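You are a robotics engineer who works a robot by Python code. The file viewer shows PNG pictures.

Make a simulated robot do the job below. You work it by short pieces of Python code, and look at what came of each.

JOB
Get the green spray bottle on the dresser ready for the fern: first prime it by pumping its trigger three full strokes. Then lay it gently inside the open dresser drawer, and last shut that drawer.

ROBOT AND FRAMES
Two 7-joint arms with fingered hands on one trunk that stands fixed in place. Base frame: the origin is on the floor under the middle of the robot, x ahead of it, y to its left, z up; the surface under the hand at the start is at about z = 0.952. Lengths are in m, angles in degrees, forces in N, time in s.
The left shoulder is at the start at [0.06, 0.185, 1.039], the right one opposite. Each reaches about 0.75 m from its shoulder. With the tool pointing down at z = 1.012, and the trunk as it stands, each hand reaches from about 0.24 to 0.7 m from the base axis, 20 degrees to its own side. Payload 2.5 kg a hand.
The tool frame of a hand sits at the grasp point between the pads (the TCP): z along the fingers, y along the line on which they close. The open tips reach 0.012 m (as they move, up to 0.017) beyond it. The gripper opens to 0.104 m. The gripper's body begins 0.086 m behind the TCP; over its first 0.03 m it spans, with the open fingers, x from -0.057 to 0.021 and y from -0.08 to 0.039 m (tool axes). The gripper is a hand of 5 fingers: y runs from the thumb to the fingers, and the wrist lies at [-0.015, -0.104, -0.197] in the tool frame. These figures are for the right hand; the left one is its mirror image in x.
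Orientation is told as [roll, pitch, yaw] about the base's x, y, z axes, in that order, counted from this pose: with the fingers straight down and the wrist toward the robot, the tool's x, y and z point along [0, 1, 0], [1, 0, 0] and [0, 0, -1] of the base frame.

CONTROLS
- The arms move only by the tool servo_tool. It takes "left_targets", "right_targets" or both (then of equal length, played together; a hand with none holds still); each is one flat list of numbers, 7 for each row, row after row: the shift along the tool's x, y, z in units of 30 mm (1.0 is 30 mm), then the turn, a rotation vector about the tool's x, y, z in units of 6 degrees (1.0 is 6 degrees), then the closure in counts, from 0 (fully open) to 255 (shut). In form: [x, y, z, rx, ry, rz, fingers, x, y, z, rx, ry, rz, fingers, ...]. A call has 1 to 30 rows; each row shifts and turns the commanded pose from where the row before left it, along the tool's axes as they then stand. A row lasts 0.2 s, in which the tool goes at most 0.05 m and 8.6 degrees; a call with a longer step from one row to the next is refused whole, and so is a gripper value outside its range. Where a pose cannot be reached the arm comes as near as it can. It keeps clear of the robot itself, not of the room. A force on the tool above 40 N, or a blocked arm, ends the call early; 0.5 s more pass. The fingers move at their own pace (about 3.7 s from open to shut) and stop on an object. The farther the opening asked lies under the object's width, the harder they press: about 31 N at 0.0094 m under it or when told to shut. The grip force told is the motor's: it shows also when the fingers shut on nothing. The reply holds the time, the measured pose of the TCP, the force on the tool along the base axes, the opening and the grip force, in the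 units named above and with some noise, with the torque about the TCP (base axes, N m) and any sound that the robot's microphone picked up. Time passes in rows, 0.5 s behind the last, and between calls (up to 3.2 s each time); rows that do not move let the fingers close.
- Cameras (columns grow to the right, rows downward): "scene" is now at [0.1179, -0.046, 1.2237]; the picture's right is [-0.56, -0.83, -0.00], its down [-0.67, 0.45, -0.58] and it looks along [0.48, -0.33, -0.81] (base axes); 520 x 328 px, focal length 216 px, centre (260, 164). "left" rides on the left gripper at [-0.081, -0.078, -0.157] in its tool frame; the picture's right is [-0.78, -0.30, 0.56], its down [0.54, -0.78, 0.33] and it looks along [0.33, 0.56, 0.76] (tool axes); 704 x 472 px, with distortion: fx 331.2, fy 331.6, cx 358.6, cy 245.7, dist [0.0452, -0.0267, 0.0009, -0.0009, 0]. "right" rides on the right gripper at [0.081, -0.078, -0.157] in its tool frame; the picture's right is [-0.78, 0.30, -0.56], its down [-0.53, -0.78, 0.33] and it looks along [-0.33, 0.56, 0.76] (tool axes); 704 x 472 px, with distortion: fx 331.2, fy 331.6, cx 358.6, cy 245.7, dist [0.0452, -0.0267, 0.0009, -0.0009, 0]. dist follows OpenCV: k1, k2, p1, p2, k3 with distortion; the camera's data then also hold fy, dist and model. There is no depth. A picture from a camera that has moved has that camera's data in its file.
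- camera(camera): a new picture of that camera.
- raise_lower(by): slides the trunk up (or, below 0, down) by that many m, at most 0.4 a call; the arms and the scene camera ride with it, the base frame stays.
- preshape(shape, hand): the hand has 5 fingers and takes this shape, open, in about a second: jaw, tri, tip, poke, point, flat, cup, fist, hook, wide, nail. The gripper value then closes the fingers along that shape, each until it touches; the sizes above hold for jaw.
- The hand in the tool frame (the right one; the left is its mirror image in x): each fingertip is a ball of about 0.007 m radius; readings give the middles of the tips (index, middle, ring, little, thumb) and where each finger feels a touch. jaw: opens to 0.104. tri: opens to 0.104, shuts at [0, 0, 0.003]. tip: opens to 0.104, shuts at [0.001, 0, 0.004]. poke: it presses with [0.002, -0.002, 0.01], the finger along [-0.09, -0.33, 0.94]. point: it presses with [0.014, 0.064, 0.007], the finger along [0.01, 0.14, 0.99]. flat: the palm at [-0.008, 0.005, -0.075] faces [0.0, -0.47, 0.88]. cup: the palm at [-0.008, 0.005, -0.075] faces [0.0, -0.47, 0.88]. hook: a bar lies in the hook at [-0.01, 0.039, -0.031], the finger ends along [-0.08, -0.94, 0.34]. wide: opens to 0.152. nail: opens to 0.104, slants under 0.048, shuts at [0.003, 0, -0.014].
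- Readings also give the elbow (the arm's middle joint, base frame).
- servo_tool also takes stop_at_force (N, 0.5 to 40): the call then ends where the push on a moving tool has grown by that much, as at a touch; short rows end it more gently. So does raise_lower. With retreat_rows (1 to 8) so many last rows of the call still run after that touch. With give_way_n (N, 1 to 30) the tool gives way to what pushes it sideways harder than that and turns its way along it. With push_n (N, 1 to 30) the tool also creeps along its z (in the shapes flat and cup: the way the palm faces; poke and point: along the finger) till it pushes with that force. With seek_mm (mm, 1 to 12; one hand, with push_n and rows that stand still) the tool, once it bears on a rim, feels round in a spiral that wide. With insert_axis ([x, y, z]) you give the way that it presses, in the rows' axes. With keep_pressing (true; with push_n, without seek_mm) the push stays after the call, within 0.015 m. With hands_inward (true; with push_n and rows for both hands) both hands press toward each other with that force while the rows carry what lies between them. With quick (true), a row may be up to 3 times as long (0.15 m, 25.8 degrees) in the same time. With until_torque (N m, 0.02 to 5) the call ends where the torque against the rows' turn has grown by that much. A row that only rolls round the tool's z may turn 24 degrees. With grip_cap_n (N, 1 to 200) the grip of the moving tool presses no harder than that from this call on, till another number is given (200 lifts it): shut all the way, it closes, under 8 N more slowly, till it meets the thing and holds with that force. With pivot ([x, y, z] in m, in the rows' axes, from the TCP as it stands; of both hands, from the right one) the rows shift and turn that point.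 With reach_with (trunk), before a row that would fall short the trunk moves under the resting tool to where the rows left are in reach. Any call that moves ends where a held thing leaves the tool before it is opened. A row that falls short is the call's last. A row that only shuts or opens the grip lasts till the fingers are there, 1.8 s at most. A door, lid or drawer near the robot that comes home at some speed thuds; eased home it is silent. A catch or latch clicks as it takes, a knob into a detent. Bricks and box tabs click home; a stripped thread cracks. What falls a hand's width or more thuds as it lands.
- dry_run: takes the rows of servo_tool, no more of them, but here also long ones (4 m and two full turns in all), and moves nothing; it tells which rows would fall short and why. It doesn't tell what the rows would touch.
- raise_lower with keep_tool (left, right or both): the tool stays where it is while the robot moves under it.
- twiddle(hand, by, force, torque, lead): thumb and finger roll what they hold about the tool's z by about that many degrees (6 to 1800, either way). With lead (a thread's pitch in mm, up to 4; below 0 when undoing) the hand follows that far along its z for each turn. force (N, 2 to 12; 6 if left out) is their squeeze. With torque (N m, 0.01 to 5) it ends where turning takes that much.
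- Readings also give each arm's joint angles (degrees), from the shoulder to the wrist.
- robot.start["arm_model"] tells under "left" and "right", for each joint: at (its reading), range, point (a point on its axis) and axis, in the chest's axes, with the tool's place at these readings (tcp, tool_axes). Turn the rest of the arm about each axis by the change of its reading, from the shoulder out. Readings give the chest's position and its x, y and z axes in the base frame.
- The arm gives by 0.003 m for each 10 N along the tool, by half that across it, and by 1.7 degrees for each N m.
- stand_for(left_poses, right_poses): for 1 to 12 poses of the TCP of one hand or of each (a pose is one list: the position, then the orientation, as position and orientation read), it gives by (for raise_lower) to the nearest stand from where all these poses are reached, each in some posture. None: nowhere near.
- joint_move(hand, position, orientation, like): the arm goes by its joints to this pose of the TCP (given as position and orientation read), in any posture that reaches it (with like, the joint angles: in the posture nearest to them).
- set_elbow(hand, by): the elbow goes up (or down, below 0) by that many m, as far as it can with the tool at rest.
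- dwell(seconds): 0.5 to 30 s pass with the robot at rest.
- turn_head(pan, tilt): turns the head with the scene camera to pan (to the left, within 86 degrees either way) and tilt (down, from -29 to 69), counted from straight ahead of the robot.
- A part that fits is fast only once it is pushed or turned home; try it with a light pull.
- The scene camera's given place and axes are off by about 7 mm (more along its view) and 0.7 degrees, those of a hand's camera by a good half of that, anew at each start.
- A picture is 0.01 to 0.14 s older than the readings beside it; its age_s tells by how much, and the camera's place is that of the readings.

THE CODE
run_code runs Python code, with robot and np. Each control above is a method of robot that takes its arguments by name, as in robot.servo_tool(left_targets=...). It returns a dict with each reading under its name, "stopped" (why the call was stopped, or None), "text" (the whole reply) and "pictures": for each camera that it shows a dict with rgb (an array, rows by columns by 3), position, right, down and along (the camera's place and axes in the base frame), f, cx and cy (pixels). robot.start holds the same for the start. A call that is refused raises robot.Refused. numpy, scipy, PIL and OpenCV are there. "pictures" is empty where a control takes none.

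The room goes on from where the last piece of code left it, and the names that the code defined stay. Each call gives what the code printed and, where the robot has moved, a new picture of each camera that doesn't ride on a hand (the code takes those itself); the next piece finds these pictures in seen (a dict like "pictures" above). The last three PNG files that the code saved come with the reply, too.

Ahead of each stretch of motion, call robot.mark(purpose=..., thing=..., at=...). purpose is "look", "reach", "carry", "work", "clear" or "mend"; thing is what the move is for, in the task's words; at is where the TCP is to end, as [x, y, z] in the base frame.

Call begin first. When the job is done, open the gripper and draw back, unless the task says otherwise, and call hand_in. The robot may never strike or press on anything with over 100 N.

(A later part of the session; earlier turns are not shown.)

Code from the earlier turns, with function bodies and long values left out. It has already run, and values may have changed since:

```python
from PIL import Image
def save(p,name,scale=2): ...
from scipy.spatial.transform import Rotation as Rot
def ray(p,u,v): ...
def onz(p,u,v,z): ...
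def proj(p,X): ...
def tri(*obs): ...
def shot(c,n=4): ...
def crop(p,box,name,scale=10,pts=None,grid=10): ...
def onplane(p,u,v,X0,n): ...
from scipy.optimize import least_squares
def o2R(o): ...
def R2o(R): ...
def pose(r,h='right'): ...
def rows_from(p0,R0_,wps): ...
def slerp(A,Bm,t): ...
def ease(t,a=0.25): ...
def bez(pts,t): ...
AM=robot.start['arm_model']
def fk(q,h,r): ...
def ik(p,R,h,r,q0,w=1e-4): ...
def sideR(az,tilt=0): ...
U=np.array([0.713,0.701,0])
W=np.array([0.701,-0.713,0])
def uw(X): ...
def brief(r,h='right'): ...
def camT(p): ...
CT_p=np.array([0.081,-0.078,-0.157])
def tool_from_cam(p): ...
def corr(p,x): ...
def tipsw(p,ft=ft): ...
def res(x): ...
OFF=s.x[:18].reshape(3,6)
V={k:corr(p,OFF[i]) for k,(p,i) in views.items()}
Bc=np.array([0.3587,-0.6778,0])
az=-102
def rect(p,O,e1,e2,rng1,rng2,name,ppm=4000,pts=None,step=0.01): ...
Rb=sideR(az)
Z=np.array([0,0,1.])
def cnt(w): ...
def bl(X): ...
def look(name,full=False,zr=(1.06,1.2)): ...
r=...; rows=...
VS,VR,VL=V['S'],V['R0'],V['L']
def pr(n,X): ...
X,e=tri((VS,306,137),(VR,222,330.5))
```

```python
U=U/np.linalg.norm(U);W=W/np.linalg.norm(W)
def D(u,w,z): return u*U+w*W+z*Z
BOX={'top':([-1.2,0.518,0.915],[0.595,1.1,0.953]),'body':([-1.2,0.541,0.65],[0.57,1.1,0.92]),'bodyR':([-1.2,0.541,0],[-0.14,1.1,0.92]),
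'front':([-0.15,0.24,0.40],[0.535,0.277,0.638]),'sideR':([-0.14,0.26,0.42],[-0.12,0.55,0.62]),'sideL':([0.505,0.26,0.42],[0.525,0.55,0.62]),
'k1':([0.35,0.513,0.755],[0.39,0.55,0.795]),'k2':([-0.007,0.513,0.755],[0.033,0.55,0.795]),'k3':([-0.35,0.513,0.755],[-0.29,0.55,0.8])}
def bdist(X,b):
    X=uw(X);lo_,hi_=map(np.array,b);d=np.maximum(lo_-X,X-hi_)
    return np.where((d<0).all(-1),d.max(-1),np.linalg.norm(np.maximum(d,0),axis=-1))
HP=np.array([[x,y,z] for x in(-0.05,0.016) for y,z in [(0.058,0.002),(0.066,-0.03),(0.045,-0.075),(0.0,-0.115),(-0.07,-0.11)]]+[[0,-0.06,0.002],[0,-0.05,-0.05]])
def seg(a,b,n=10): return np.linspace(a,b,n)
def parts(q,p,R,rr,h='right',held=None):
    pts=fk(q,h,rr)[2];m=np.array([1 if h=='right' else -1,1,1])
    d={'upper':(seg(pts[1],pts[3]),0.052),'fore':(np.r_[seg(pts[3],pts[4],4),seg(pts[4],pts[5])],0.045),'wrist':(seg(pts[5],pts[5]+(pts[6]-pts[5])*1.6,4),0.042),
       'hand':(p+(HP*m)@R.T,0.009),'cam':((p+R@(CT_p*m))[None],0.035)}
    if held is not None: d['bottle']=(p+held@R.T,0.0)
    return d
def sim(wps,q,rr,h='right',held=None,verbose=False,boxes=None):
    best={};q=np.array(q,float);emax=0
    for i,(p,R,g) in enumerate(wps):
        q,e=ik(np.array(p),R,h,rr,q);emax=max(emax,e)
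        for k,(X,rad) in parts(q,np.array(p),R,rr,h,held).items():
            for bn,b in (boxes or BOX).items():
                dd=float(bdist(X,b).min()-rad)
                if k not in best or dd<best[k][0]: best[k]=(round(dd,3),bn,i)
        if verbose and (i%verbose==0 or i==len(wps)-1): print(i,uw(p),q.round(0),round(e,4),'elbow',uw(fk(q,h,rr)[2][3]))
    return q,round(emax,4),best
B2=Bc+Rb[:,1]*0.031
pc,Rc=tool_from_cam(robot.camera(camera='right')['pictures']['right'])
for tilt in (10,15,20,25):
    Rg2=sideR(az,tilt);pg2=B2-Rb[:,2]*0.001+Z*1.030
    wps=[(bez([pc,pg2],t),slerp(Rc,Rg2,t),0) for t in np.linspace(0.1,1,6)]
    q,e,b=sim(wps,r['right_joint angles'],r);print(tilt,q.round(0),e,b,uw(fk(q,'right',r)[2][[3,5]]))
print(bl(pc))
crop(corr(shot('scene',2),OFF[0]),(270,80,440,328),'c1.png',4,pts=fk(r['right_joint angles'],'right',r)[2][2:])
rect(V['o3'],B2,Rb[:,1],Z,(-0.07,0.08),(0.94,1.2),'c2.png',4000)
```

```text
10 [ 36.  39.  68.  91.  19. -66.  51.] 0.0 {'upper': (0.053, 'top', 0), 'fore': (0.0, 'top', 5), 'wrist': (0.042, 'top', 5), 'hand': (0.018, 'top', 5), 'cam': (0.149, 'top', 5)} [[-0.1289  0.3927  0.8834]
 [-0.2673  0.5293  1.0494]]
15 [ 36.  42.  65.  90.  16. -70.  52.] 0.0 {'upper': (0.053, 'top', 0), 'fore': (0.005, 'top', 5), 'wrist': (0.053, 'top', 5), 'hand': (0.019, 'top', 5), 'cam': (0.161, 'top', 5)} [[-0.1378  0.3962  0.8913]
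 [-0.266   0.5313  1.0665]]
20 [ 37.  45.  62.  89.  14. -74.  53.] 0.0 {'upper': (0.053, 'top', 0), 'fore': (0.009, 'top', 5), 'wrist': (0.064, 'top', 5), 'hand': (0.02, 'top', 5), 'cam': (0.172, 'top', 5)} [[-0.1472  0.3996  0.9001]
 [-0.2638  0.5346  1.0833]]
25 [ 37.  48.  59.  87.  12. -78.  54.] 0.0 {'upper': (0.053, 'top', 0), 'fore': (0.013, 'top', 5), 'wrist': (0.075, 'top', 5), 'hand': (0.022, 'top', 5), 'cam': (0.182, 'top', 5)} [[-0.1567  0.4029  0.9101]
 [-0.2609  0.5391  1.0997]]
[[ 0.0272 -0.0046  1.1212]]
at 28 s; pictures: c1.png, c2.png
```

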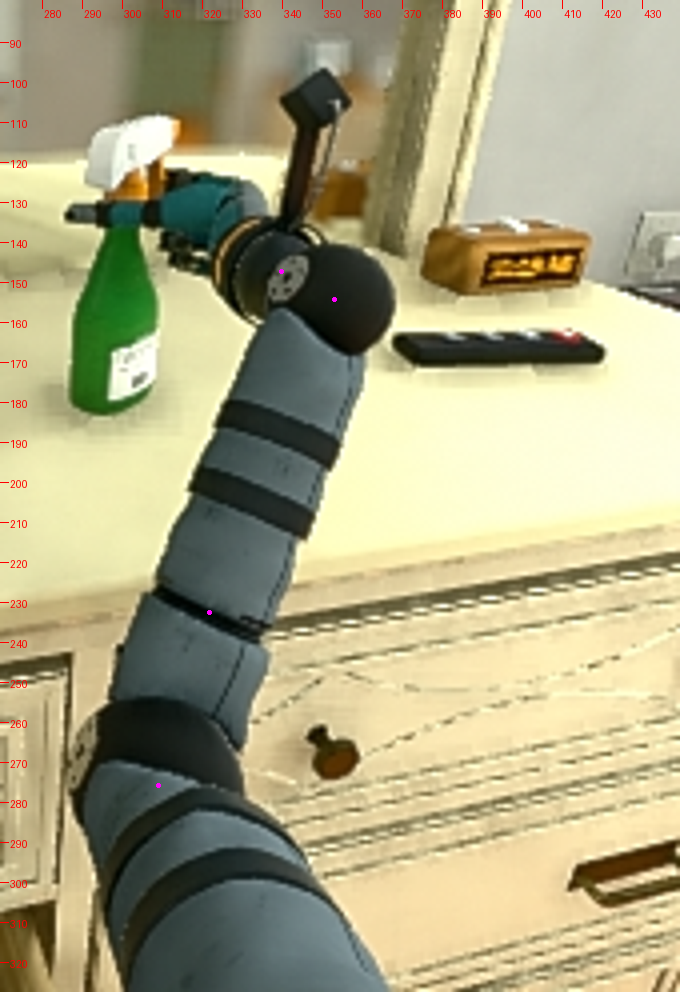

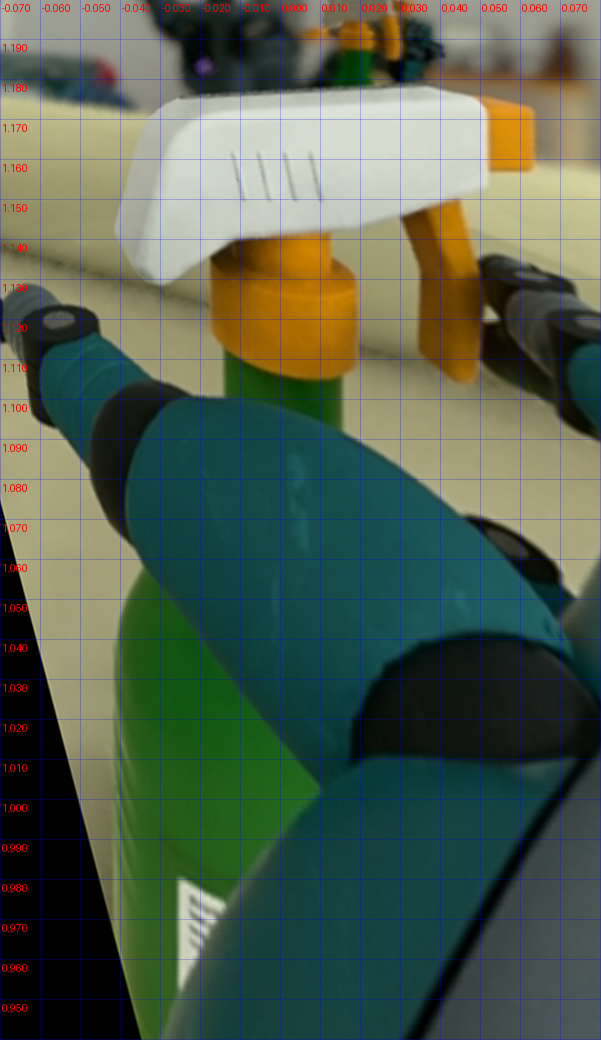

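```python
def swing(q,p,R,rr,dz,h='right'):
    lo,hi=np.array(AM[h]['range']).T;q=np.array(q,float);z0=fk(q,h,rr)[2][3][2]
    for t in np.linspace(0.2,1,5):
        q0=q.copy()
        def f(x):
            a,A,pts=fk(x,h,rr);return np.r_[a-p,0.2*Rot.from_matrix(A.T@R).as_rotvec(),0.3*(pts[3][2]-z0-dz*t),1e-3*np.radians(x-q0)]
        q=least_squares(f,q,bounds=(lo,hi)).x
    return q
tilt=18
Rg2=sideR(az,tilt);pg2=B2+Rb[:,2]*0.000+Z*1.026
# bottle points in the bottle frame (x up, y nozzle, z side)
bp=[[h_,0.04*np.cos(a),0.025*np.sin(a)] for h_ in(0,0.09) for a in np.arange(8)*np.pi/4]+[[0.226,y_,z_] for y_ in(-0.035,0.058) for z_ in(-0.012,0.012)]
held=(B2+Z*0.952+np.array(bp)@Rb.T-pg2)@Rg2
Rrel=Rb.T@Rg2
def layR(yaw=0): return Rot.from_euler('z',yaw,degrees=True).as_matrix()@np.stack([U,W,-Z],1)@Rrel
for dz in (0.05,0.09,0.13):
    q1=swing(r['right_joint angles'],pc,Rc,r,dz);print('dz',dz,q1.round(0),uw(fk(q1,'right',r)[2][3]))
    wps=[(bez([pc,pg2],t),slerp(Rc,Rg2,t),0) for t in np.linspace(0.1,1,6)]
    q,e,b=sim(wps,q1,r);print('  ',q.round(0),e,b,uw(fk(q,'right',r)[2][3]))
    if dz==0.09: qg=q
print(uw(pg2))
for yaw in (0,25):
    RL=layR(yaw);print('turn',np.degrees(Rot.from_matrix(Rg2.T@RL).magnitude()))
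    ab=D(0.09,0.415,0.72)
    ctrl=[pg2,pg2+Z*0.10,D(-0.1,0.55,1.14),D(0.12,0.38,1.12),D(0.12,0.40,0.95),ab]
    wps=[(bez(ctrl,t),slerp(Rg2,RL,ease(np.clip((t-0.12)/0.85,0,1))),0) for t in np.linspace(1/30,1,30)]+[(bez([ab,D(0.09,0.42,0.478)],t),RL,0) for t in np.linspace(.2,1,5)]
    print(sim(wps,qg,r,held=held,verbose=3))
```

```text
dz 0.05 [ 69.  37.  65.  90.   5. -73.  37.] [-0.0733  0.4373  0.9733]
   [ 59.  35.  70.  89.   1. -75.  31.] 0.0 {'upper': (0.031, 'top', 0), 'fore': (0.005, 'top', 5), 'wrist': (0.056, 'top', 5), 'hand': (0.016, 'top', 5), 'cam': (0.164, 'top', 5)} [-0.0764  0.4256  0.9372]
dz 0.09 [ 81.  33.  70.  90.  -3. -74.  25.] [-0.0476  0.4415  1.0133]
   [ 72.  32.  75.  89.  -7. -74.  19.] 0.0 {'upper': (0.034, 'top', 5), 'fore': (0.018, 'top', 5), 'wrist': (0.056, 'top', 5), 'hand': (0.016, 'top', 5), 'cam': (0.164, 'top', 5)} [-0.0496  0.4352  0.9748]
dz 0.13 [ 92.  30.  75.  90.  -9. -73.  14.] [-0.0335  0.4399  1.0533]
   [ 83.  30.  80.  89. -13. -72.   9.] 0.0 {'upper': (0.047, 'top', 5), 'fore': (0.041, 'top', 5), 'wrist': (0.056, 'top', 5), 'hand': (0.016, 'top', 5), 'cam': (0.164, 'top', 5)} [-0.0342  0.4392  1.0137]
[-0.2453  0.7519  1.026 ]
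turn 102.95182433964453
0 [-0.2437  0.7498  1.0417] [ 73.  32.  72.  90.  -8. -75.  21.] 0.0 elbow [-0.0502  0.4371  0.9822]
3 [-0.2214  0.7214  1.0784] [ 76.  29.  66.  99. -13. -83.  24.] 0.0 elbow [-0.0321  0.436   0.9932]
6 [-0.178   0.6704  1.1002] [ 76.  24.  58. 113. -19. -96.  24.] 0.0 elbow [-0.0061  0.429   0.9931]
9 [-0.1209  0.6083  1.1075] [  75.   21.   44.  125.  -27. -113.   20.] 0.0 elbow [0.0085 0.4233 0.99  ]
12 [-0.0586  0.5454  1.0996] [  86.    1.   35.  132.  -56. -115.   -6.] 0.0 elbow [0.0929 0.3767 1.0363]
15 [0.0008 0.4897 1.0751] [  83.  -14.   24.  136.  -76. -115.  -16.] 0.0 elbow [0.142  0.3174 1.0232]
18 [0.0501 0.4468 1.0328] [  68.  -23.   12.  136.  -83. -115.  -17.] 0.0147 elbow [0.1546 0.2707 0.9655]
21 [0.0839 0.4199 0.9716] [  45.  -23.   -2.  136.  -80. -115.   -9.] 0.035 elbow [0.1218 0.2318 0.8773]
24 [0.0996 0.4088 0.8916] [  29.  -23.   -7.  132.  -74. -115.   -4.] 0.0211 elbow [0.085  0.1935 0.8314]
27 [0.0982 0.4103 0.7938] [  14.  -22.   -5.  127.  -65. -109.    6.] 0.0 elbow [0.0425 0.159  0.8023]
30 [0.09   0.416  0.6716] [ -1. -19.  -1. 115. -54. -90.  25.] 0.0 elbow [-0.0169  0.1238  0.7828]
33 [0.09   0.419  0.5264] [ -2. -13.   3.  85. -53. -68.  49.] 0.0 elbow [-0.0386  0.1373  0.7755]
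34 [0.09  0.42  0.478] [  1. -11.   4.  70. -55. -61.  59.] 0.0 elbow [-0.0344  0.1565  0.7743]
(array([  1.1194, -11.0329,   3.6045,  69.5228, -55.4407, -61.226 ,
        58.6997]), np.float64(0.035), {'upper': (0.034, 'top', 0), 'fore': (0.002, 'front', 34), 'wrist': (0.008, 'front', 34), 'hand': (0.028, 'k2', 29), 'cam': (0.03, 'front', 33), 'bottle': (0.015, 'top', 0)})
turn 115.22753750192592
0 [-0.2437  0.7498  1.0417] [ 73.  32.  72.  90.  -8. -75.  21.] 0.0 elbow [-0.0502  0.4371  0.9822]
3 [-0.2214  0.7214  1.0784] [ 76.  29.  66.  99. -13. -83.  24.] 0.0 elbow [-0.0321  0.436   0.9931]
6 [-0.178   0.6704  1.1002] [ 76.  24.  58. 113. -17. -96.  23.] 0.0 elbow [-0.0076  0.4293  0.992 ]
9 [-0.1209  0.6083  1.1075] [  75.   22.   47.  126.  -21. -114.   17.] 0.0 elbow [0.004  0.4244 0.9872]
12 [-0.0586  0.5454  1.0996] [  90.    0.   42.  135.  -50. -115.  -17.] 0.0 elbow [0.095  0.3743 1.0525]
15 [0.0008 0.4897 1.0751] [  88.  -16.   33.  140.  -68. -115.  -31.] 0.0 elbow [0.1452 0.3129 1.0459]
18 [0.0501 0.4468 1.0328] [  69.  -23.   18.  142.  -70. -115.  -31.] 0.025 elbow [0.1545 0.2731 0.9684]
21 [0.0839 0.4199 0.9716] [  43.  -23.   -1.  144.  -66. -115.  -23.] 0.0363 elbow [0.117  0.2279 0.87  ]
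24 [0.0996 0.4088 0.8916] [  27.  -23.   -5.  143.  -60. -115.  -24.] 0.0139 elbow [0.08   0.1897 0.8271]
27 [0.0982 0.4103 0.7938] [   8.  -21.   -3.  138.  -48. -103.  -16.] 0.0 elbow [0.0209 0.1449 0.7929]
30 [0.09   0.416  0.6716] [-10. -17.   2. 125. -38. -77.  -0.] 0.0 elbow [-0.0483  0.1017  0.7814]
33 [0.09   0.419  0.5264] [-11. -13.   7.  94. -41. -50.  19.] 0.0 elbow [-0.0674  0.1102  0.777 ]
34 [0.09  0.42  0.478] [ -8. -12.   9.  80. -47. -41.  29.] 0.0 elbow [-0.0614  0.1261  0.7741]
(array([ -7.603 , -12.0058,   8.8051,  79.5628, -46.6999, -41.436 ,
        28.7075]), np.float64(0.0371), {'upper': (0.034, 'top', 0), 'fore': (-0.004, 'front', 34), 'wrist': (0.001, 'front', 34), 'hand': (0.027, 'top', 24), 'cam': (-0.016, 'front', 34), 'bottle': (0.015, 'top', 0)})
at 28 s; pictures: none, as the robot has not moved
```

```python
S4=corr(shot('scene',4),OFF[0]);pts=fk(r['right_joint angles'],'right',r)[2]
for X,a,b in [(pts[4],(308,226),(334.5,238)),((pts[4]+pts[5])/2,(320,192),(350.5,203)),(pts[5],(353,140),(353,168)),(pts[3],(287,272),(329,280))]:
    o=S4['position'];d1=ray(S4,*a)[1];d2=ray(S4,*b)[1]
    print(np.linalg.norm(X-o)*np.sin(np.arccos(d1@d2)/2))
edge=[D(u,0.52,0.95) for u in np.arange(-0.7,0.5,0.05)]
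crop(S4,(150,180,450,290),'c1.png',5,pts=edge)
rect(VS,Z*0.95,-U,W,(-0.65,0.45),(0.45,0.85),'c2.png',1400,step=0.05)
```

```text
0.027255884198771445
0.03101833323893547
0.029185603137173728
0.03843035391811657
at 28 s; pictures: c1.png, c2.png
```

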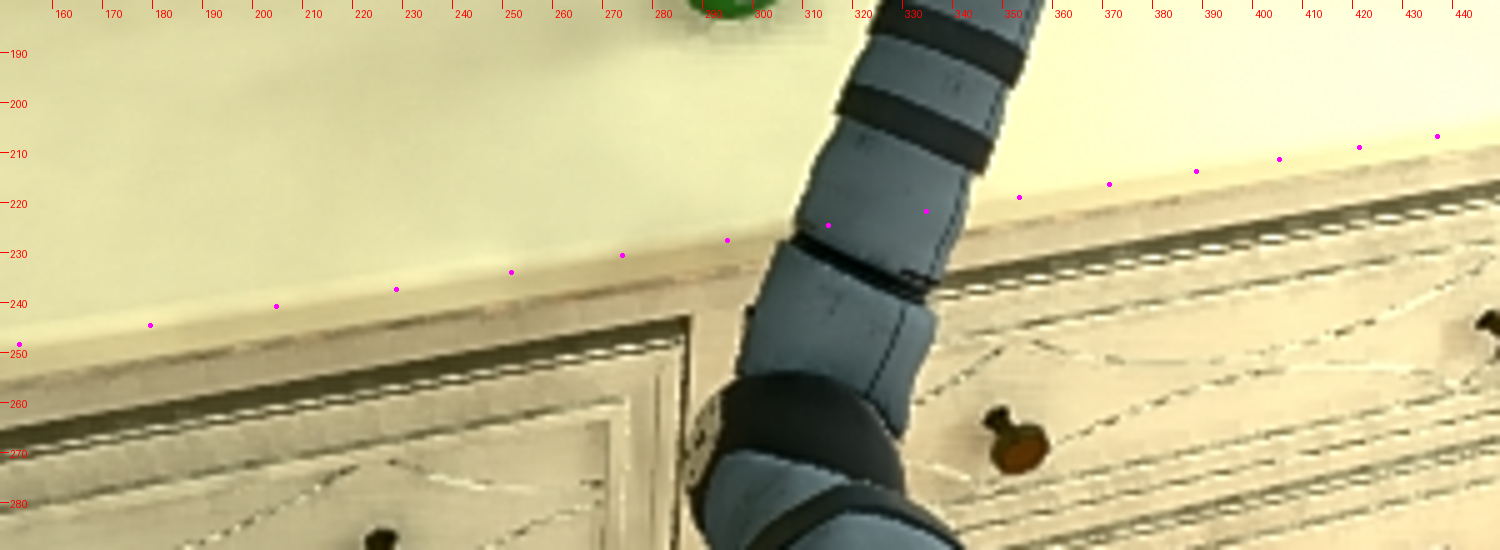

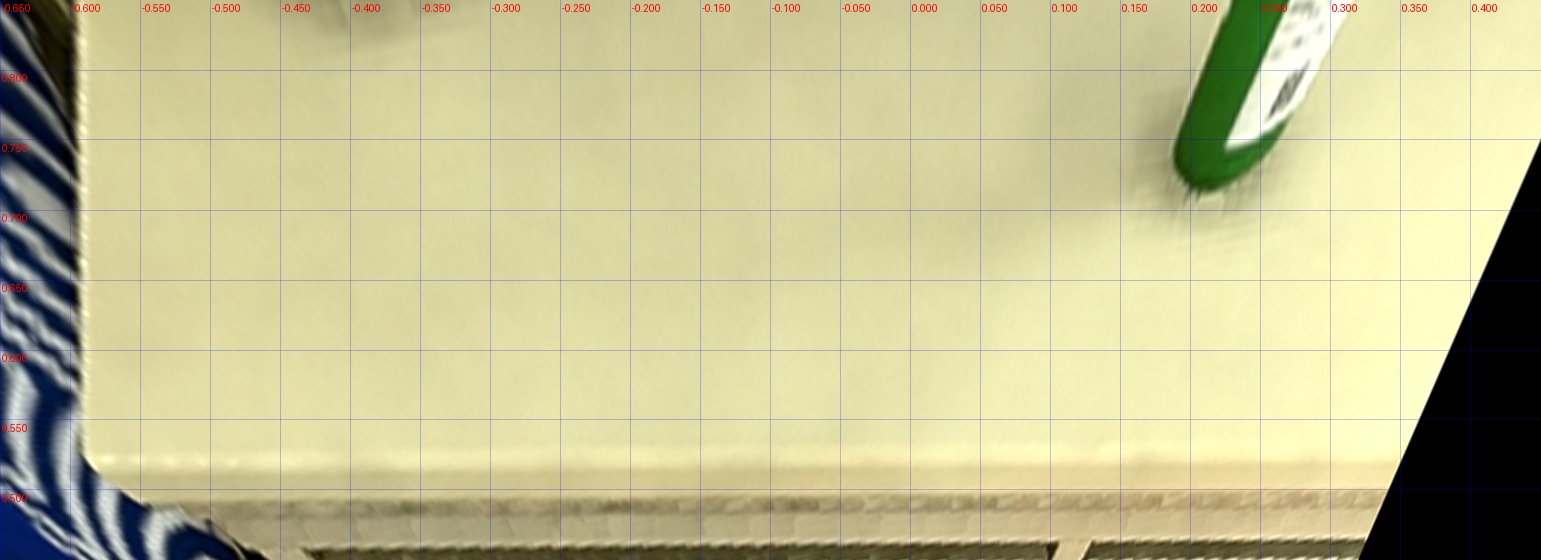

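```python
def parts(q,p,R,rr,h='right',held=None):
    pts=fk(q,h,rr)[2];m=np.array([1 if h=='right' else -1,1,1])
    d={'upper':(seg(pts[1],pts[3]),0.043),'fore':(np.r_[seg(pts[3],pts[4],4),seg(pts[4],pts[5])],0.033),'wrist':(seg(pts[5],pts[5]+(pts[6]-pts[5])*1.6,4),0.036),
       'hand':(p+(HP*m)@R.T,0.009),'cam':((p+R@(CT_p*m))[None],0.032)}
    if held is not None: d['bottle']=(p+held@R.T,0.0)
    return d
def now(): return tool_from_cam(robot.camera(camera='right')['pictures']['right'])
pg2=B2-Rb[:,1]*0.001+Z*1.027
pc,Rc=now()
n=10
wps=[(bez([pc,pc+Rb[:,1]*0.008-Z*0.01,pg2+Z*0.04,pg2],ease((i+1)/n)),slerp(Rc,Rg2,ease((i+1)/n)),0) for i in range(n)]
robot.mark(purpose="reach",thing="green spray bottle",at=[float(x) for x in pg2])
r=robot.servo_tool(right_targets=rows_from(pc,Rc,wps));brief(r)
Bc0=Bc.copy();Bc=B2.copy()
V['g0']=look('c1.png',True,zr=(0.94,1.2))
S5=corr(shot('scene',3),OFF[0]);crop(S5,(265,95,385,205),'c2.png',8)
```

```text
t 29.8 stopped: None
   right_position: [0.3534, -0.7049, 1.0269]
   right_orientation: [71.9, 0.0, -101.9]
   right_force: [1.0, 0.1, -0.3]
   right_ft_torque: [-0.01, 0.02, 0.0]
   right_gripper_width: 0.0954
   right_finger_force: 0.1
   right_shape: tri
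   right_fingertips: [[0.009, 0.0571, 0.0019], [-0.0083, 0.0587, 0.004], [-0.0253, -0.0074, -0.0561], [-0.0359, -0.0076, -0.0619], [0.0001, -0.06, 0.0011]]
   right_joint angles: [35.6, 42.8, 63.7, 90.9, 15.2, -72.8, 53.3]
   right_elbow: [0.1778, -0.3838, 0.8922]
   right joints allow a turn about the tool's z of: [90.0, -100.0]
   chest position: [0.0031, -0.0034, 1.0395]
[[ 0.0546  0.0034  1.036 ]
 [ 0.0562  0.0001  1.0189]
 [-0.0625 -0.0003  1.0277]]
at 31 s; pictures: scene, c1.png, full.png, c2.png
```

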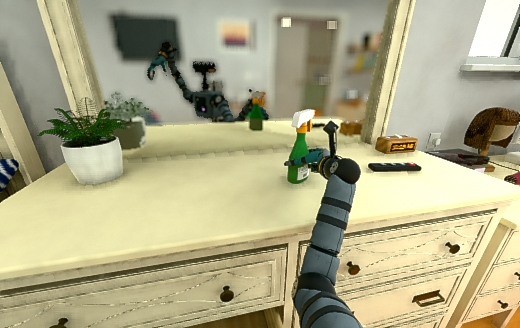

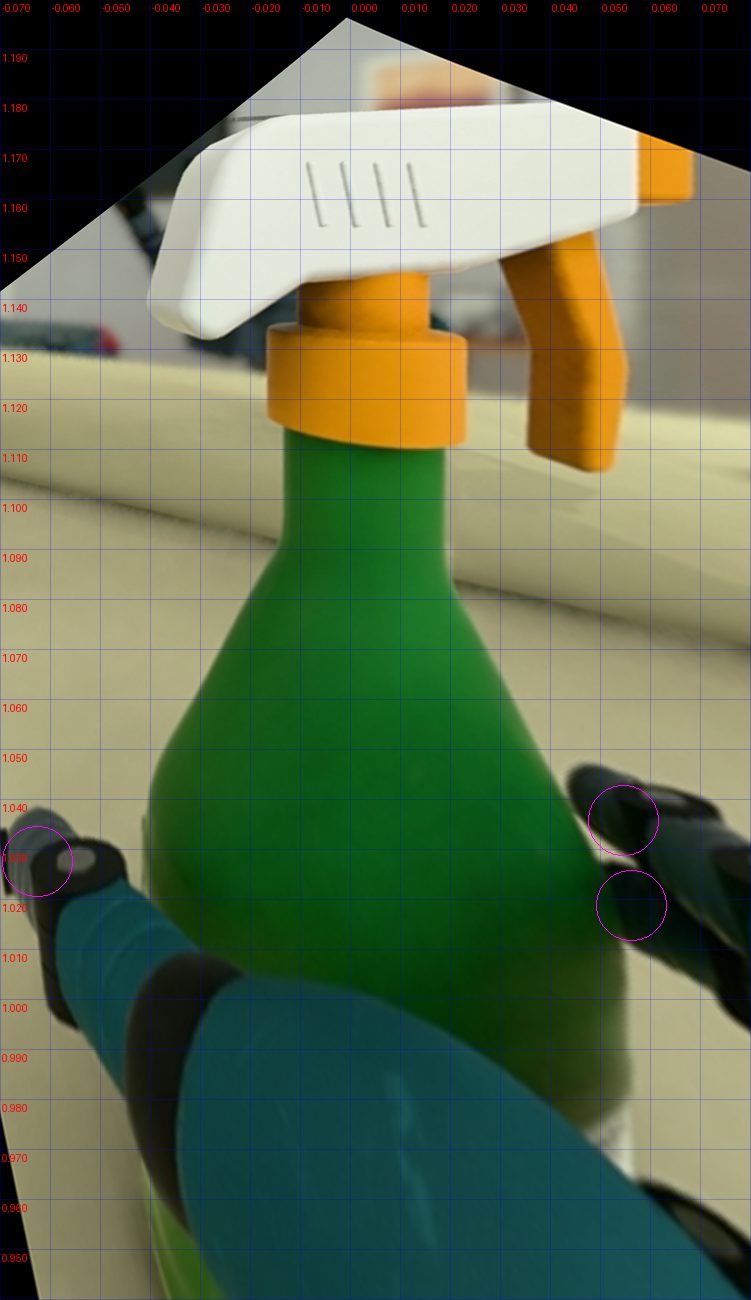

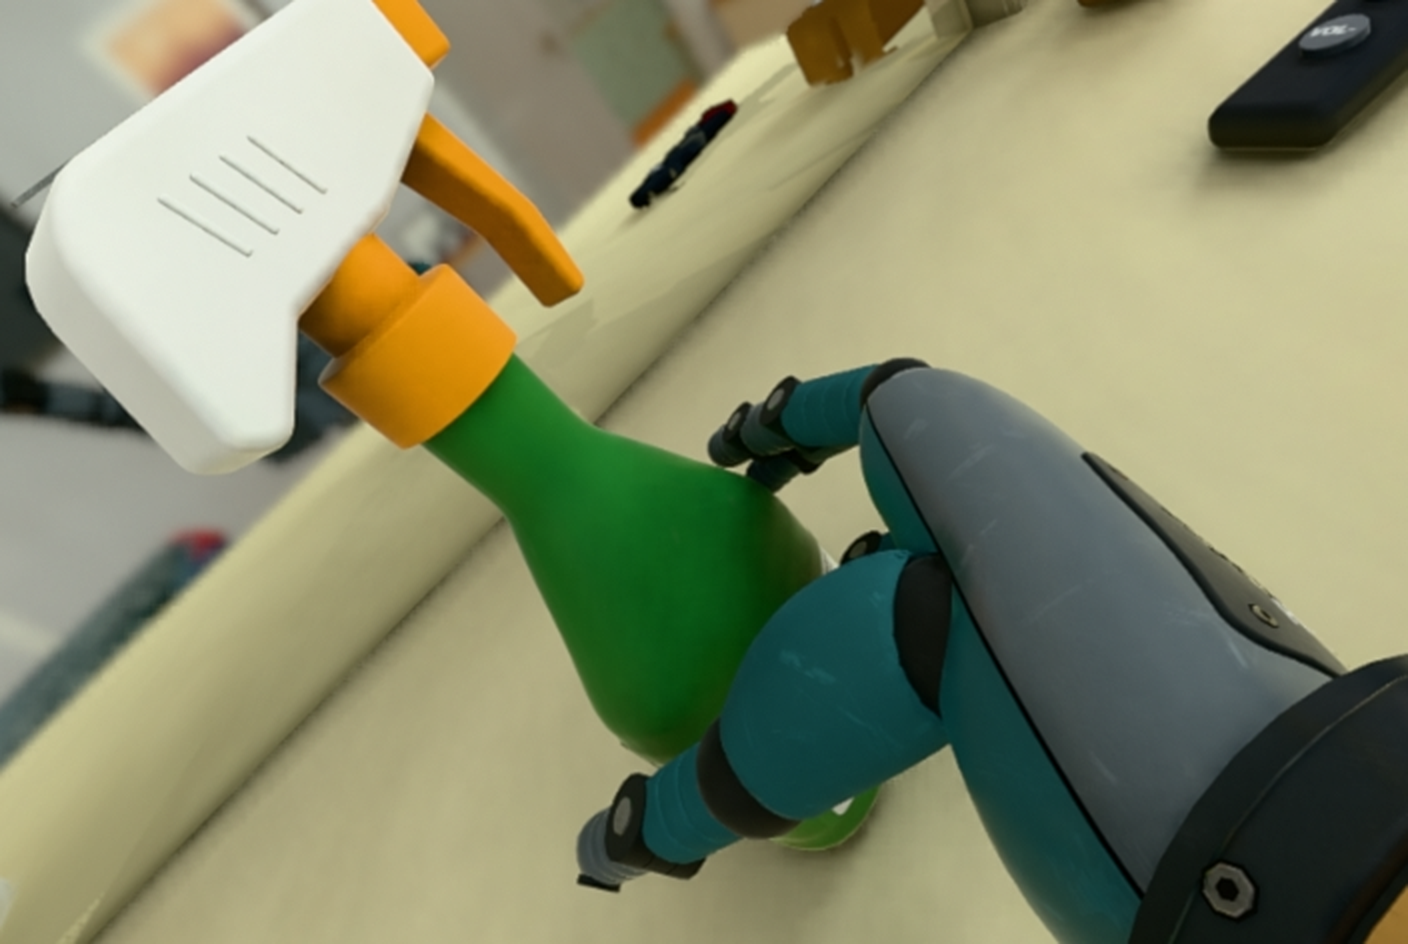

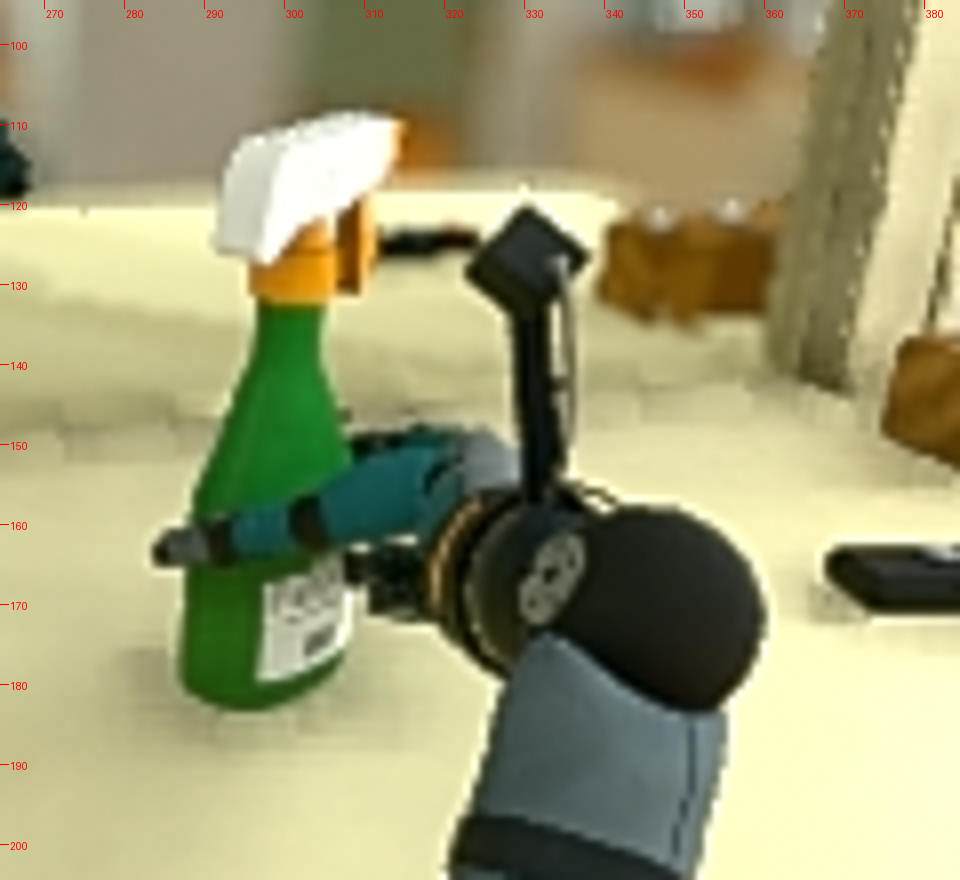

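```python
pc,Rc=now()
pg3=pc+Rb[:,1]*0.003-Z*0.005
wps=[((pc+pg3)/2,Rc,cnt(0.097)),(pg3,Rc,cnt(0.09)),(pg3,Rc,cnt(0.05)),(pg3,Rc,cnt(0.05))]
r=robot.servo_tool(right_targets=rows_from(pc,Rc,wps));brief(r)
V['g1']=look('c1.png',True,zr=(0.94,1.2))
```

```text
t 35.3 stopped: None
   right_position: [0.3538, -0.7083, 1.0228]
   right_orientation: [71.9, 0.0, -101.8]
   right_force: [1.5, 1.0, 0.7]
   right_mean force: [0.53, 1.05, 0.41]
   right_ft_torque: [-0.02, -0.04, -0.01]
   right_gripper_width: 0.0728
   right_finger_force: 31.3
   right_shape: tri
   right_fingertips: [[0.0077, 0.0421, 0.0039], [-0.0086, 0.0447, 0.0041], [-0.0254, -0.0062, -0.0636], [-0.0359, -0.0077, -0.0679], [0.0002, -0.0438, 0.0031]]
   right_touch: [[0.0083, 0.0386, 0.0019], [-0.0086, 0.0385, 0.0027], -, -, [0.0002, -0.04, 0.0013]]
   right_joint angles: [35.3, 42.7, 64.2, 90.1, 15.5, -71.8, 52.7]
   right_elbow: [0.1743, -0.3829, 0.8905]
   right joints allow a turn about the tool's z of: [90.0, -100.0]
   chest position: [0.0033, -0.0013, 1.0396]
[[ 0.0417  0.0077  1.0291]
 [ 0.0443  0.0028  1.0135]
 [-0.0442  0.0044  1.0222]]
at 35 s; pictures: scene, c1.png, full.png
```

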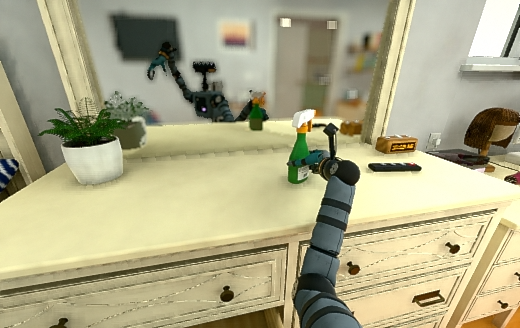

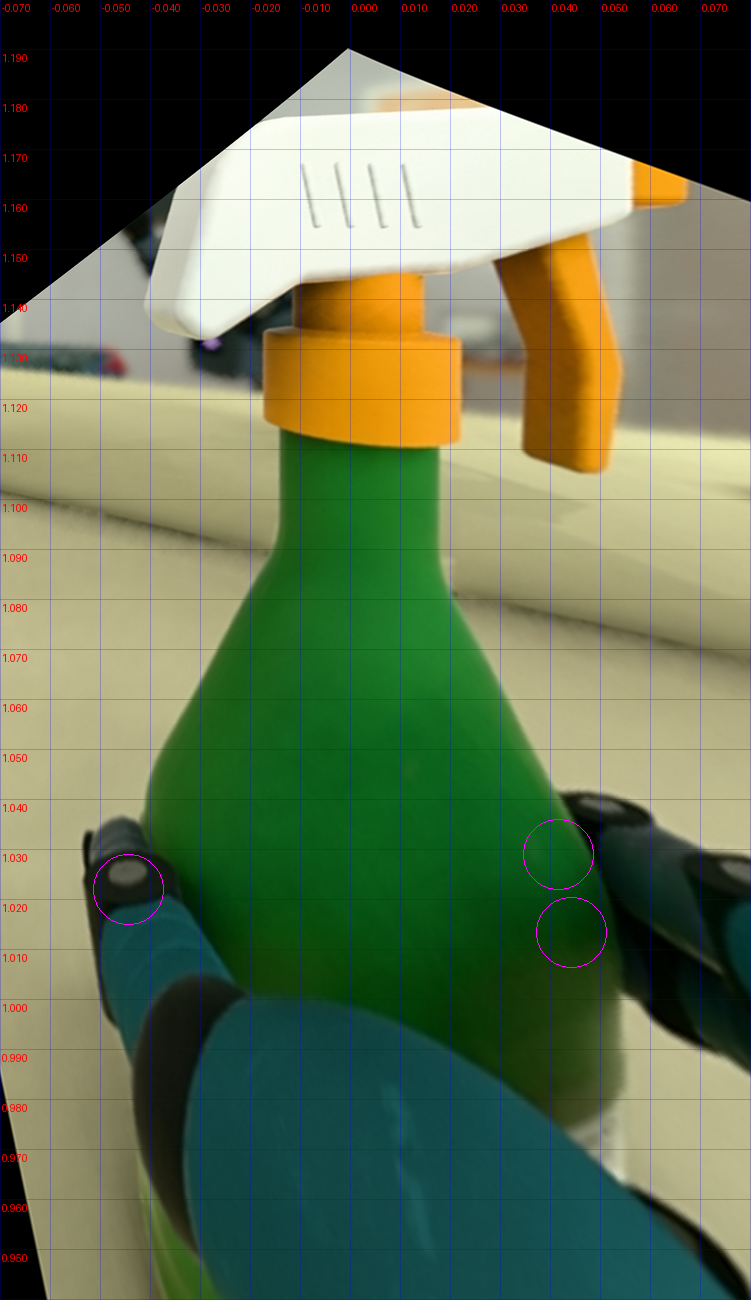

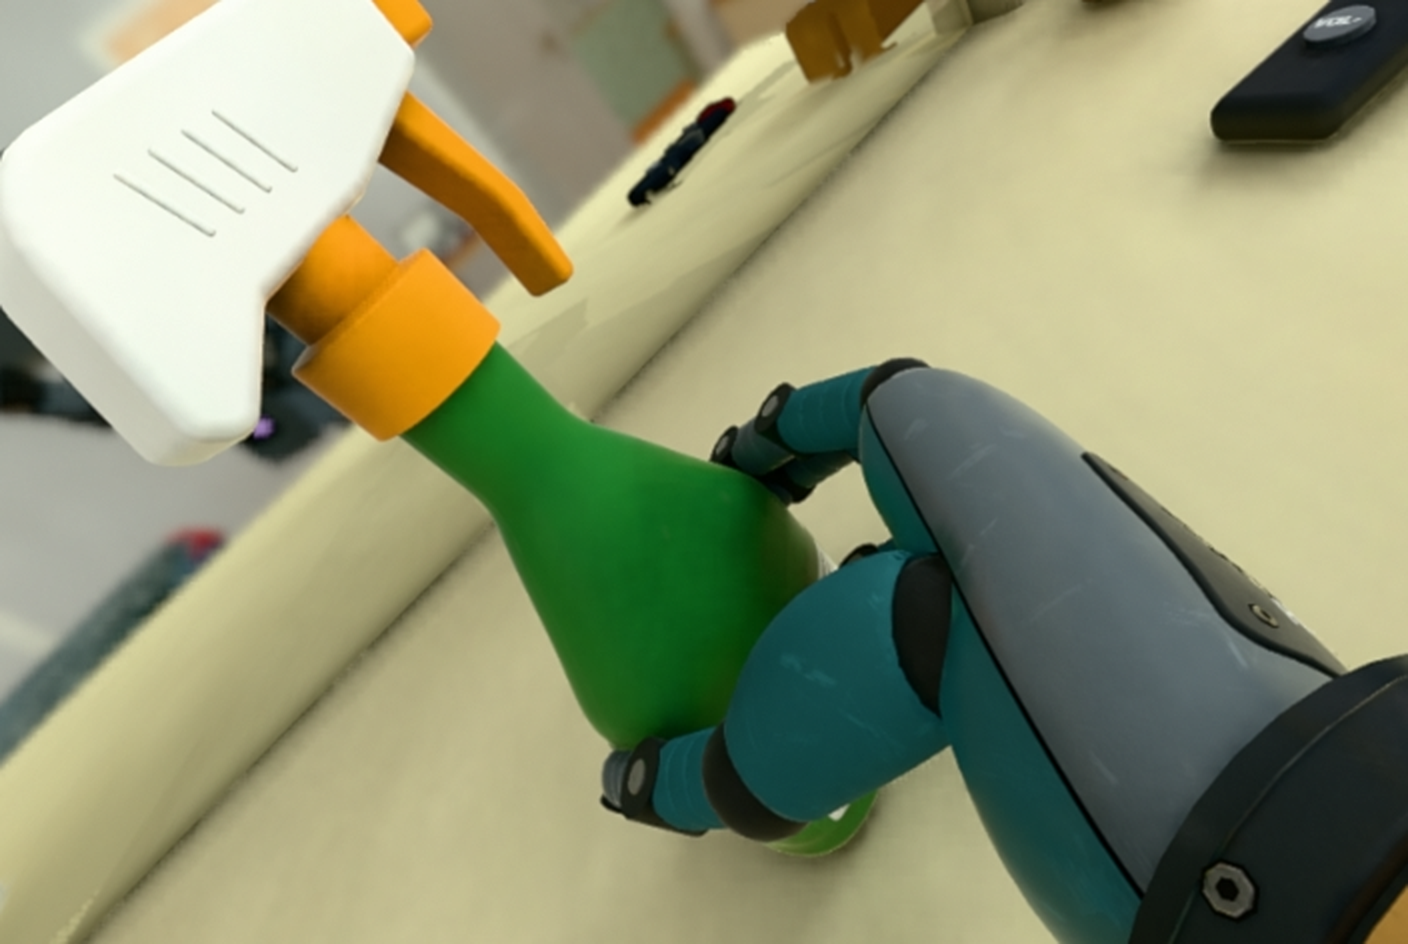

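```python
from scipy.sparse import lil_matrix
import time
pc,Rc=now()
held=(B2+Z*0.952+np.array(bp)@Rb.T-pc)@Rc;Rrel=Rb.T@Rc;pgrip,Rgrip=pc.copy(),Rc.copy()
RL=layR(0);pend=D(0.085,0.43,0.60)
q0=np.array(r['right_joint angles']);lo,hi=np.array(AM['right']['range']).T
qe,e=ik(pend,RL,'right',r,np.array([15,25,-40,95,-20,-50,50.]));print(qe,e,fk(qe,'right',r)[2][3])
lp,lR,lpts=fk(r['left_joint angles'],'left',r)
LEFT=np.r_[seg(lpts[1],lpts[3],5),seg(lpts[3],lpts[5],5),lp+(HP*[-1,1,1])@lR.T]
def trunkd(X):
    d=np.maximum(np.abs(X[:,:2]-[0.02,0])-[0.05,0.06],0);return np.linalg.norm(d,axis=1)-0.07
K=16
def knot(q,i):
    p,R,pts=fk(q,'right',r);d=parts(q,p,R,r,'right',held);e=[]
    for k,(X,rad) in d.items():
        m={'bottle':min(0.055,0.022*(i+1)),'hand':0.045,'cam':0.045,'fore':0.03,'wrist':0.04,'upper':0.03}[k]
        e.append(40*max(0,m+rad-min(bdist(X,b).min() for b in BOX.values())))
        if k!='upper':
            e.append(30*max(0,0.05+rad-trunkd(X).min()))
            e.append(30*max(0,0.11+rad-np.linalg.norm(X[:,None]-LEFT,axis=2).min()))
    e+=list(0.1*np.maximum(0,np.maximum(lo+12-q,q-hi+12)))
    return np.array(e),p,R
def f(x):
    Q=np.r_[q0[None],x.reshape(K,7)];e=[];Ps=[fk(q0,'right',r)[0]]
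    for i in range(K):
        ee,p,R=knot(Q[i+1],i);Ps.append(p)
        acc=np.r_[np.radians(Q[i+1]-2*Q[i]+Q[i-1]),10*(Ps[-1]-2*Ps[-2]+Ps[-3])] if i>0 else np.r_[np.zeros(8),40*(Ps[1]-Ps[0])[:2]]
        e.append(np.r_[ee,np.radians(Q[i+1]-Q[i]),5*(Ps[-1]-Ps[-2]),acc])
    f.n=len(e[0])
    return np.r_[np.concatenate(e),100*(p-pend),20*Rot.from_matrix(R.T@RL).as_rotvec()]
x0=np.linspace(q0,qe,K+1)[1:]
ctrl=[pc,pc+Z*0.10,D(-0.1,0.55,1.12),D(0.15,0.38,1.1),D(0.15,0.40,0.9),pend]
x0=np.array([ik(bez(ctrl,t),slerp(Rc,RL,t),'right',r,qq)[0] for t,qq in zip(np.linspace(0,1,K+1)[1:],x0)])
m=len(f(x0.ravel()));Sp=lil_matrix((m,K*7))
for i in range(K): Sp[i*f.n:(i+1)*f.n,max(0,i-2)*7:(i+1)*7]=1
Sp[-6:,-7:]=1
t0=time.time();s=least_squares(f,x0.ravel(),jac_sparsity=Sp,max_nfev=40,x_scale=10);print(time.time()-t0,s.cost)
Q=s.x.reshape(K,7)
for q in Q:
    p,R,pts=fk(q,'right',r);print(uw(p),R2o(R).round(0),q.round(0),'up',uw((R@Rrel.T)[:,0]).round(2),'el',pts[3].round(2))
```

```text
[  3.2776  16.5081 -25.2244 101.5805 -24.4844 -98.9058  60.8703] 4.648607757734532e-06 [ 0.0934 -0.2526  0.7796]
17.966684579849243 1.6772082393281136
[-0.2414  0.7455  1.0523] [  60.  -15. -107.] [ 36.  45.  53.  95.   1. -72.  52.] up [0.32 0.06 0.95] el [ 0.18 -0.38  0.9 ]
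[-0.2179  0.7287  1.0732] [  51.  -29. -110.] [ 36.  43.  42. 102. -14. -76.  50.] up [0.57 0.13 0.81] el [ 0.18 -0.38  0.9 ]
[-0.1818  0.7025  1.0852] [  43.  -41. -111.] [ 35.  41.  31. 109. -29. -80.  48.] up [0.72 0.2  0.66] el [ 0.19 -0.37  0.89]
[-0.1384  0.669   1.0907] [  38.  -51. -111.] [ 34.  37.  20. 116. -43. -84.  46.] up [0.82 0.24 0.52] el [ 0.19 -0.35  0.87]
[-0.0914  0.6301  1.0908] [  35.  -59. -111.] [ 33.  33.   8. 122. -56. -88.  44.] up [0.87 0.26 0.42] el [ 0.2  -0.33  0.86]
[-0.0435  0.5875  1.0855] [  35.  -65. -110.] [ 31.  28.  -4. 127. -68. -92.  42.] up [0.91 0.24 0.34] el [ 0.2  -0.31  0.85]
[0.003  0.5431 1.0738] [  34.  -69. -107.] [ 30.  24. -16. 130. -79. -95.  40.] up [0.94 0.18 0.28] el [ 0.2  -0.29  0.83]
[0.0465 0.4999 1.0534] [ 27. -72. -96.] [ 28.  19. -28. 132. -88. -97.  38.] up [0.97 0.11 0.22] el [ 0.2  -0.26  0.82]
[0.0853 0.4623 1.02  ] [ 12. -72. -76.] [  25.   14.  -39.  132.  -93. -100.   36.] up [0.99 0.02 0.16] el [ 0.19 -0.24  0.81]
[0.1179 0.4365 0.9737] [ -5. -67. -53.] [  20.   11.  -46.  131.  -92. -103.   37.] up [ 0.99 -0.07  0.09] el [ 0.17 -0.22  0.79]
[0.1422 0.4259 0.9185] [-21. -59. -35.] [  16.   11.  -49.  127.  -87. -104.   38.] up [ 0.99 -0.15 -0.02] el [ 0.15 -0.22  0.79]
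[0.1543 0.4285 0.8565] [-28. -49. -25.] [  13.   13.  -48.  124.  -76. -104.   41.] up [ 0.97 -0.22 -0.11] el [ 0.13 -0.23  0.78]
[0.1515 0.4324 0.7919] [-27. -37. -25.] [   9.   14.  -44.  120.  -65. -103.   44.] up [ 0.96 -0.25 -0.12] el [ 0.12 -0.23  0.78]
[0.137  0.4311 0.7264] [-24. -24. -30.] [   6.   13.  -38.  116.  -54. -102.   48.] up [ 0.97 -0.22 -0.09] el [ 0.1  -0.23  0.78]
[0.1135 0.4284 0.662 ] [-21. -12. -37.] [   3.   11.  -29.  110.  -43. -100.   51.] up [ 0.99 -0.13 -0.05] el [ 0.09 -0.23  0.77]
[0.0851 0.4287 0.6001] [-18.  -0. -46.] [  1.  10. -19. 102. -31. -96.  55.] up [ 1.  0. -0.] el [ 0.08 -0.23  0.77]
at 35 s; pictures: none, as the robot has not moved
```

```python
from scipy.interpolate import CubicSpline
from scipy.spatial.transform import RotationSpline
G=cnt(0.05)
kp=[pc]+[fk(q,'right',r)[0] for q in Q];kR=[Rc]+[fk(q,'right',r)[1] for q in Q]
# lift first, and end level over the drawer
ab=D(0.11,0.425,0.70)
kp=[pc,pc+Z*0.025]+[kp[2]+Z*0.012,kp[3]+Z*0.008]+kp[4:12]+[D(0.145,0.42,0.855),D(0.133,0.42,0.785),ab]
kR=[Rc,slerp(Rc,kR[1],0.25)]+[slerp(kR[1],kR[2],0.6),slerp(kR[2],kR[3],0.85)]+kR[4:12]+[slerp(kR[11],RL,0.25),slerp(kR[11],RL,0.58),RL]
def resample(kp,kR,n,g,a=0.12):
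    d=[0]+[np.hypot(np.linalg.norm(kp[i+1]-kp[i])/0.05,np.degrees(Rot.from_matrix(kR[i].T@kR[i+1]).magnitude())/8.6) for i in range(len(kp)-1)]
    sK=np.cumsum(d);cs=CubicSpline(sK,np.array(kp),bc_type='natural');rs=RotationSpline(sK,Rot.from_matrix(kR))
    ts=[min(sK[-1],sK[-1]*ease((i+1)/n,a)) for i in range(n)]
    return [(cs(t),rs(t).as_matrix(),g if np.isscalar(g) else float(np.interp(t,sK,g))) for t in ts]
wps=resample(kp,kR,30,G)
rows=rows_from(pc,Rc,wps);A=np.array(rows).reshape(-1,7)
print('max step',np.linalg.norm(A[:,:3],axis=1).max()*0.03,np.linalg.norm(A[:,3:6],axis=1).max()*6)
qa,e,b=sim(wps,q0,r,held=held,verbose=3);print(e,b)
print([round(float(min(bdist(p+held@R.T,b).min() for b in BOX.values())),3) for p,R,g in wps])
print(robot.dry_run(right_targets=rows)['text'])
dn=[(bez([ab,D(0.10,0.43,0.6),D(0.08,0.44,0.55),D(0.08,0.44,0.475)],t),RL,G) for t in np.linspace(.125,1,8)]
print(sim(dn,qa,r,held=held,verbose=2))
```

```text
max step 0.04737027774093234 8.884244037484107
0 [-0.2442  0.753   1.0279] [ 36.  44.  63.  89.  15. -71.  53.] 0.0 elbow [-0.1439  0.396   0.8962]
3 [-0.2358  0.7446  1.0755] [ 37.  49.  50.  93.   4. -76.  57.] 0.0 elbow [-0.1588  0.403   0.9153]
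6 [-0.1978  0.7139  1.0913] [ 31.  51.  34. 106. -14. -83.  58.] 0.0 elbow [-0.1671  0.3965  0.9088]
9 [-0.1306  0.6628  1.0906] [ 29.  50.  12. 117. -36. -95.  58.] 0.0 elbow [-0.1635  0.3928  0.9005]
12 [-0.0312  0.576   1.0831] [  35.   42.  -17.  128.  -63. -107.   48.] 0.0 elbow [-0.1145  0.3922  0.8821]
15 [0.063  0.4837 1.0414] [  35.   27.  -42.  132.  -85. -111.   38.] 0.0 elbow [-0.0534  0.3593  0.845 ]
18 [0.126  0.4323 0.9589] [  27.   17.  -55.  130.  -86. -114.   37.] 0.0 elbow [-0.0385  0.312   0.8116]
21 [0.1458 0.4206 0.8644] [  19.   12.  -51.  124.  -75. -115.   41.] 0.0 elbow [-0.0442  0.2723  0.7907]
24 [0.1325 0.4201 0.7829] [  12.    7.  -37.  122.  -58. -115.   42.] 0.0 elbow [-0.0493  0.2394  0.7794]
27 [0.1142 0.424  0.7144] [  10.    5.  -21.  116.  -40. -113.   40.] 0.0 elbow [-0.0523  0.2296  0.7767]
29 [0.11  0.425 0.7  ] [  10.    5.  -18.  114.  -36. -113.   40.] 0.0 elbow [-0.0519  0.2293  0.7767]
0.0 {'upper': (0.072, 'top', 3), 'fore': (0.02, 'top', 0), 'wrist': (0.065, 'top', 0), 'hand': (0.019, 'top', 0), 'cam': (0.106, 'top', 12), 'bottle': (0.004, 'top', 0)}
[0.004, 0.017, 0.033, 0.046, 0.052, 0.057, 0.063, 0.067, 0.069, 0.071, 0.074, 0.075, 0.071, 0.065, 0.059, 0.054, 0.056, 0.054, 0.056, 0.053, 0.055, 0.065, 0.079, 0.068, 0.061, 0.056, 0.054, 0.06, 0.058, 0.058]
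every row is in reach
right fingertips at the last pose, as now bent (base frame): [[0.41, -0.253, 0.693], [0.4, -0.266, 0.698], [0.368, -0.226, 0.767], [0.361, -0.231, 0.775], [0.345, -0.197, 0.697]]
0 [0.1058 0.4271 0.6647] [   6.    5.  -17.  110.  -35. -106.   44.] 0.0 elbow [-0.0657  0.2198  0.7734]
2 [0.0961 0.4319 0.6046] [  2.   6. -16. 100. -34. -95.  51.] 0.0 elbow [-0.0827  0.2106  0.7712]
4 [0.0869 0.4366 0.5528] [  1.   7. -16.  90. -34. -85.  58.] 0.0 elbow [-0.0886  0.209   0.771 ]
6 [0.0809 0.4396 0.5021] [  2.   7. -17.  77. -35. -75.  65.] 0.0 elbow [-0.0827  0.2125  0.7715]
7 [0.08  0.44  0.475] [  4.   6. -17.  68. -36. -70.  69.] 0.0 elbow [-0.0733  0.2165  0.7724]
(array([  4.2819,   5.8624, -17.1501,  67.6425, -35.9579, -70.0974,
        69.0372]), np.float64(0.0), {'upper': (0.093, 'front', 1), 'fore': (0.025, 'front', 7), 'wrist': (0.03, 'front', 7), 'hand': (0.034, 'body', 2), 'cam': (0.053, 'front', 6), 'bottle': (0.053, 'body', 1)})
at 35 s; pictures: scene
```

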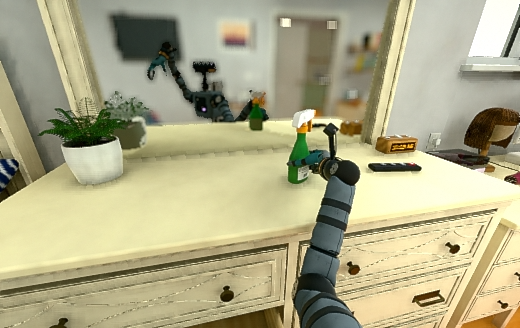

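```python
robot.mark(purpose="carry",thing="green spray bottle",at=[float(x) for x in D(0.08,0.44,0.477)])
w1=resample(kp[:4],kR[:4],9,G,a=0.2)
r=robot.servo_tool(right_targets=rows_from(pc,Rc,w1));brief(r)
H1=shot('right',2)
Image.fromarray(np.hstack([V['g1']['rgb'],H1['rgb']])).save('c1.png')
```

```text
t 37.6 stopped: None
   right_position: [0.363, -0.6295, 1.0929]
   right_orientation: [44.3, -39.3, -110.9]
   right_force: [-0.5, -0.1, -5.1]
   right_ft_torque: [-0.06, 0.05, 0.01]
   right_gripper_width: 0.072
   right_finger_force: 30.6
   right_shape: tri
   right_fingertips: [[0.0077, 0.0421, 0.0039], [-0.0082, 0.0428, 0.0046], [-0.0251, -0.0055, -0.0651], [-0.0371, -0.0055, -0.0694], [-0.0016, -0.0439, 0.0032]]
   right_touch: [[0.008, 0.0382, 0.0022], [-0.0103, 0.0391, 0.0046], -, -, [-0.0018, -0.04, 0.0008]]
   right_joint angles: [29.3, 51.4, 28.1, 110.2, -20.1, -86.7, 58.8]
   right_elbow: [0.1543, -0.4019, 0.9064]
   right joints allow a turn about the tool's z of: [160.0, -250.0]
   chest position: [0.0042, -0.0019, 1.0388]
at 38 s; pictures: scene, c1.png
```

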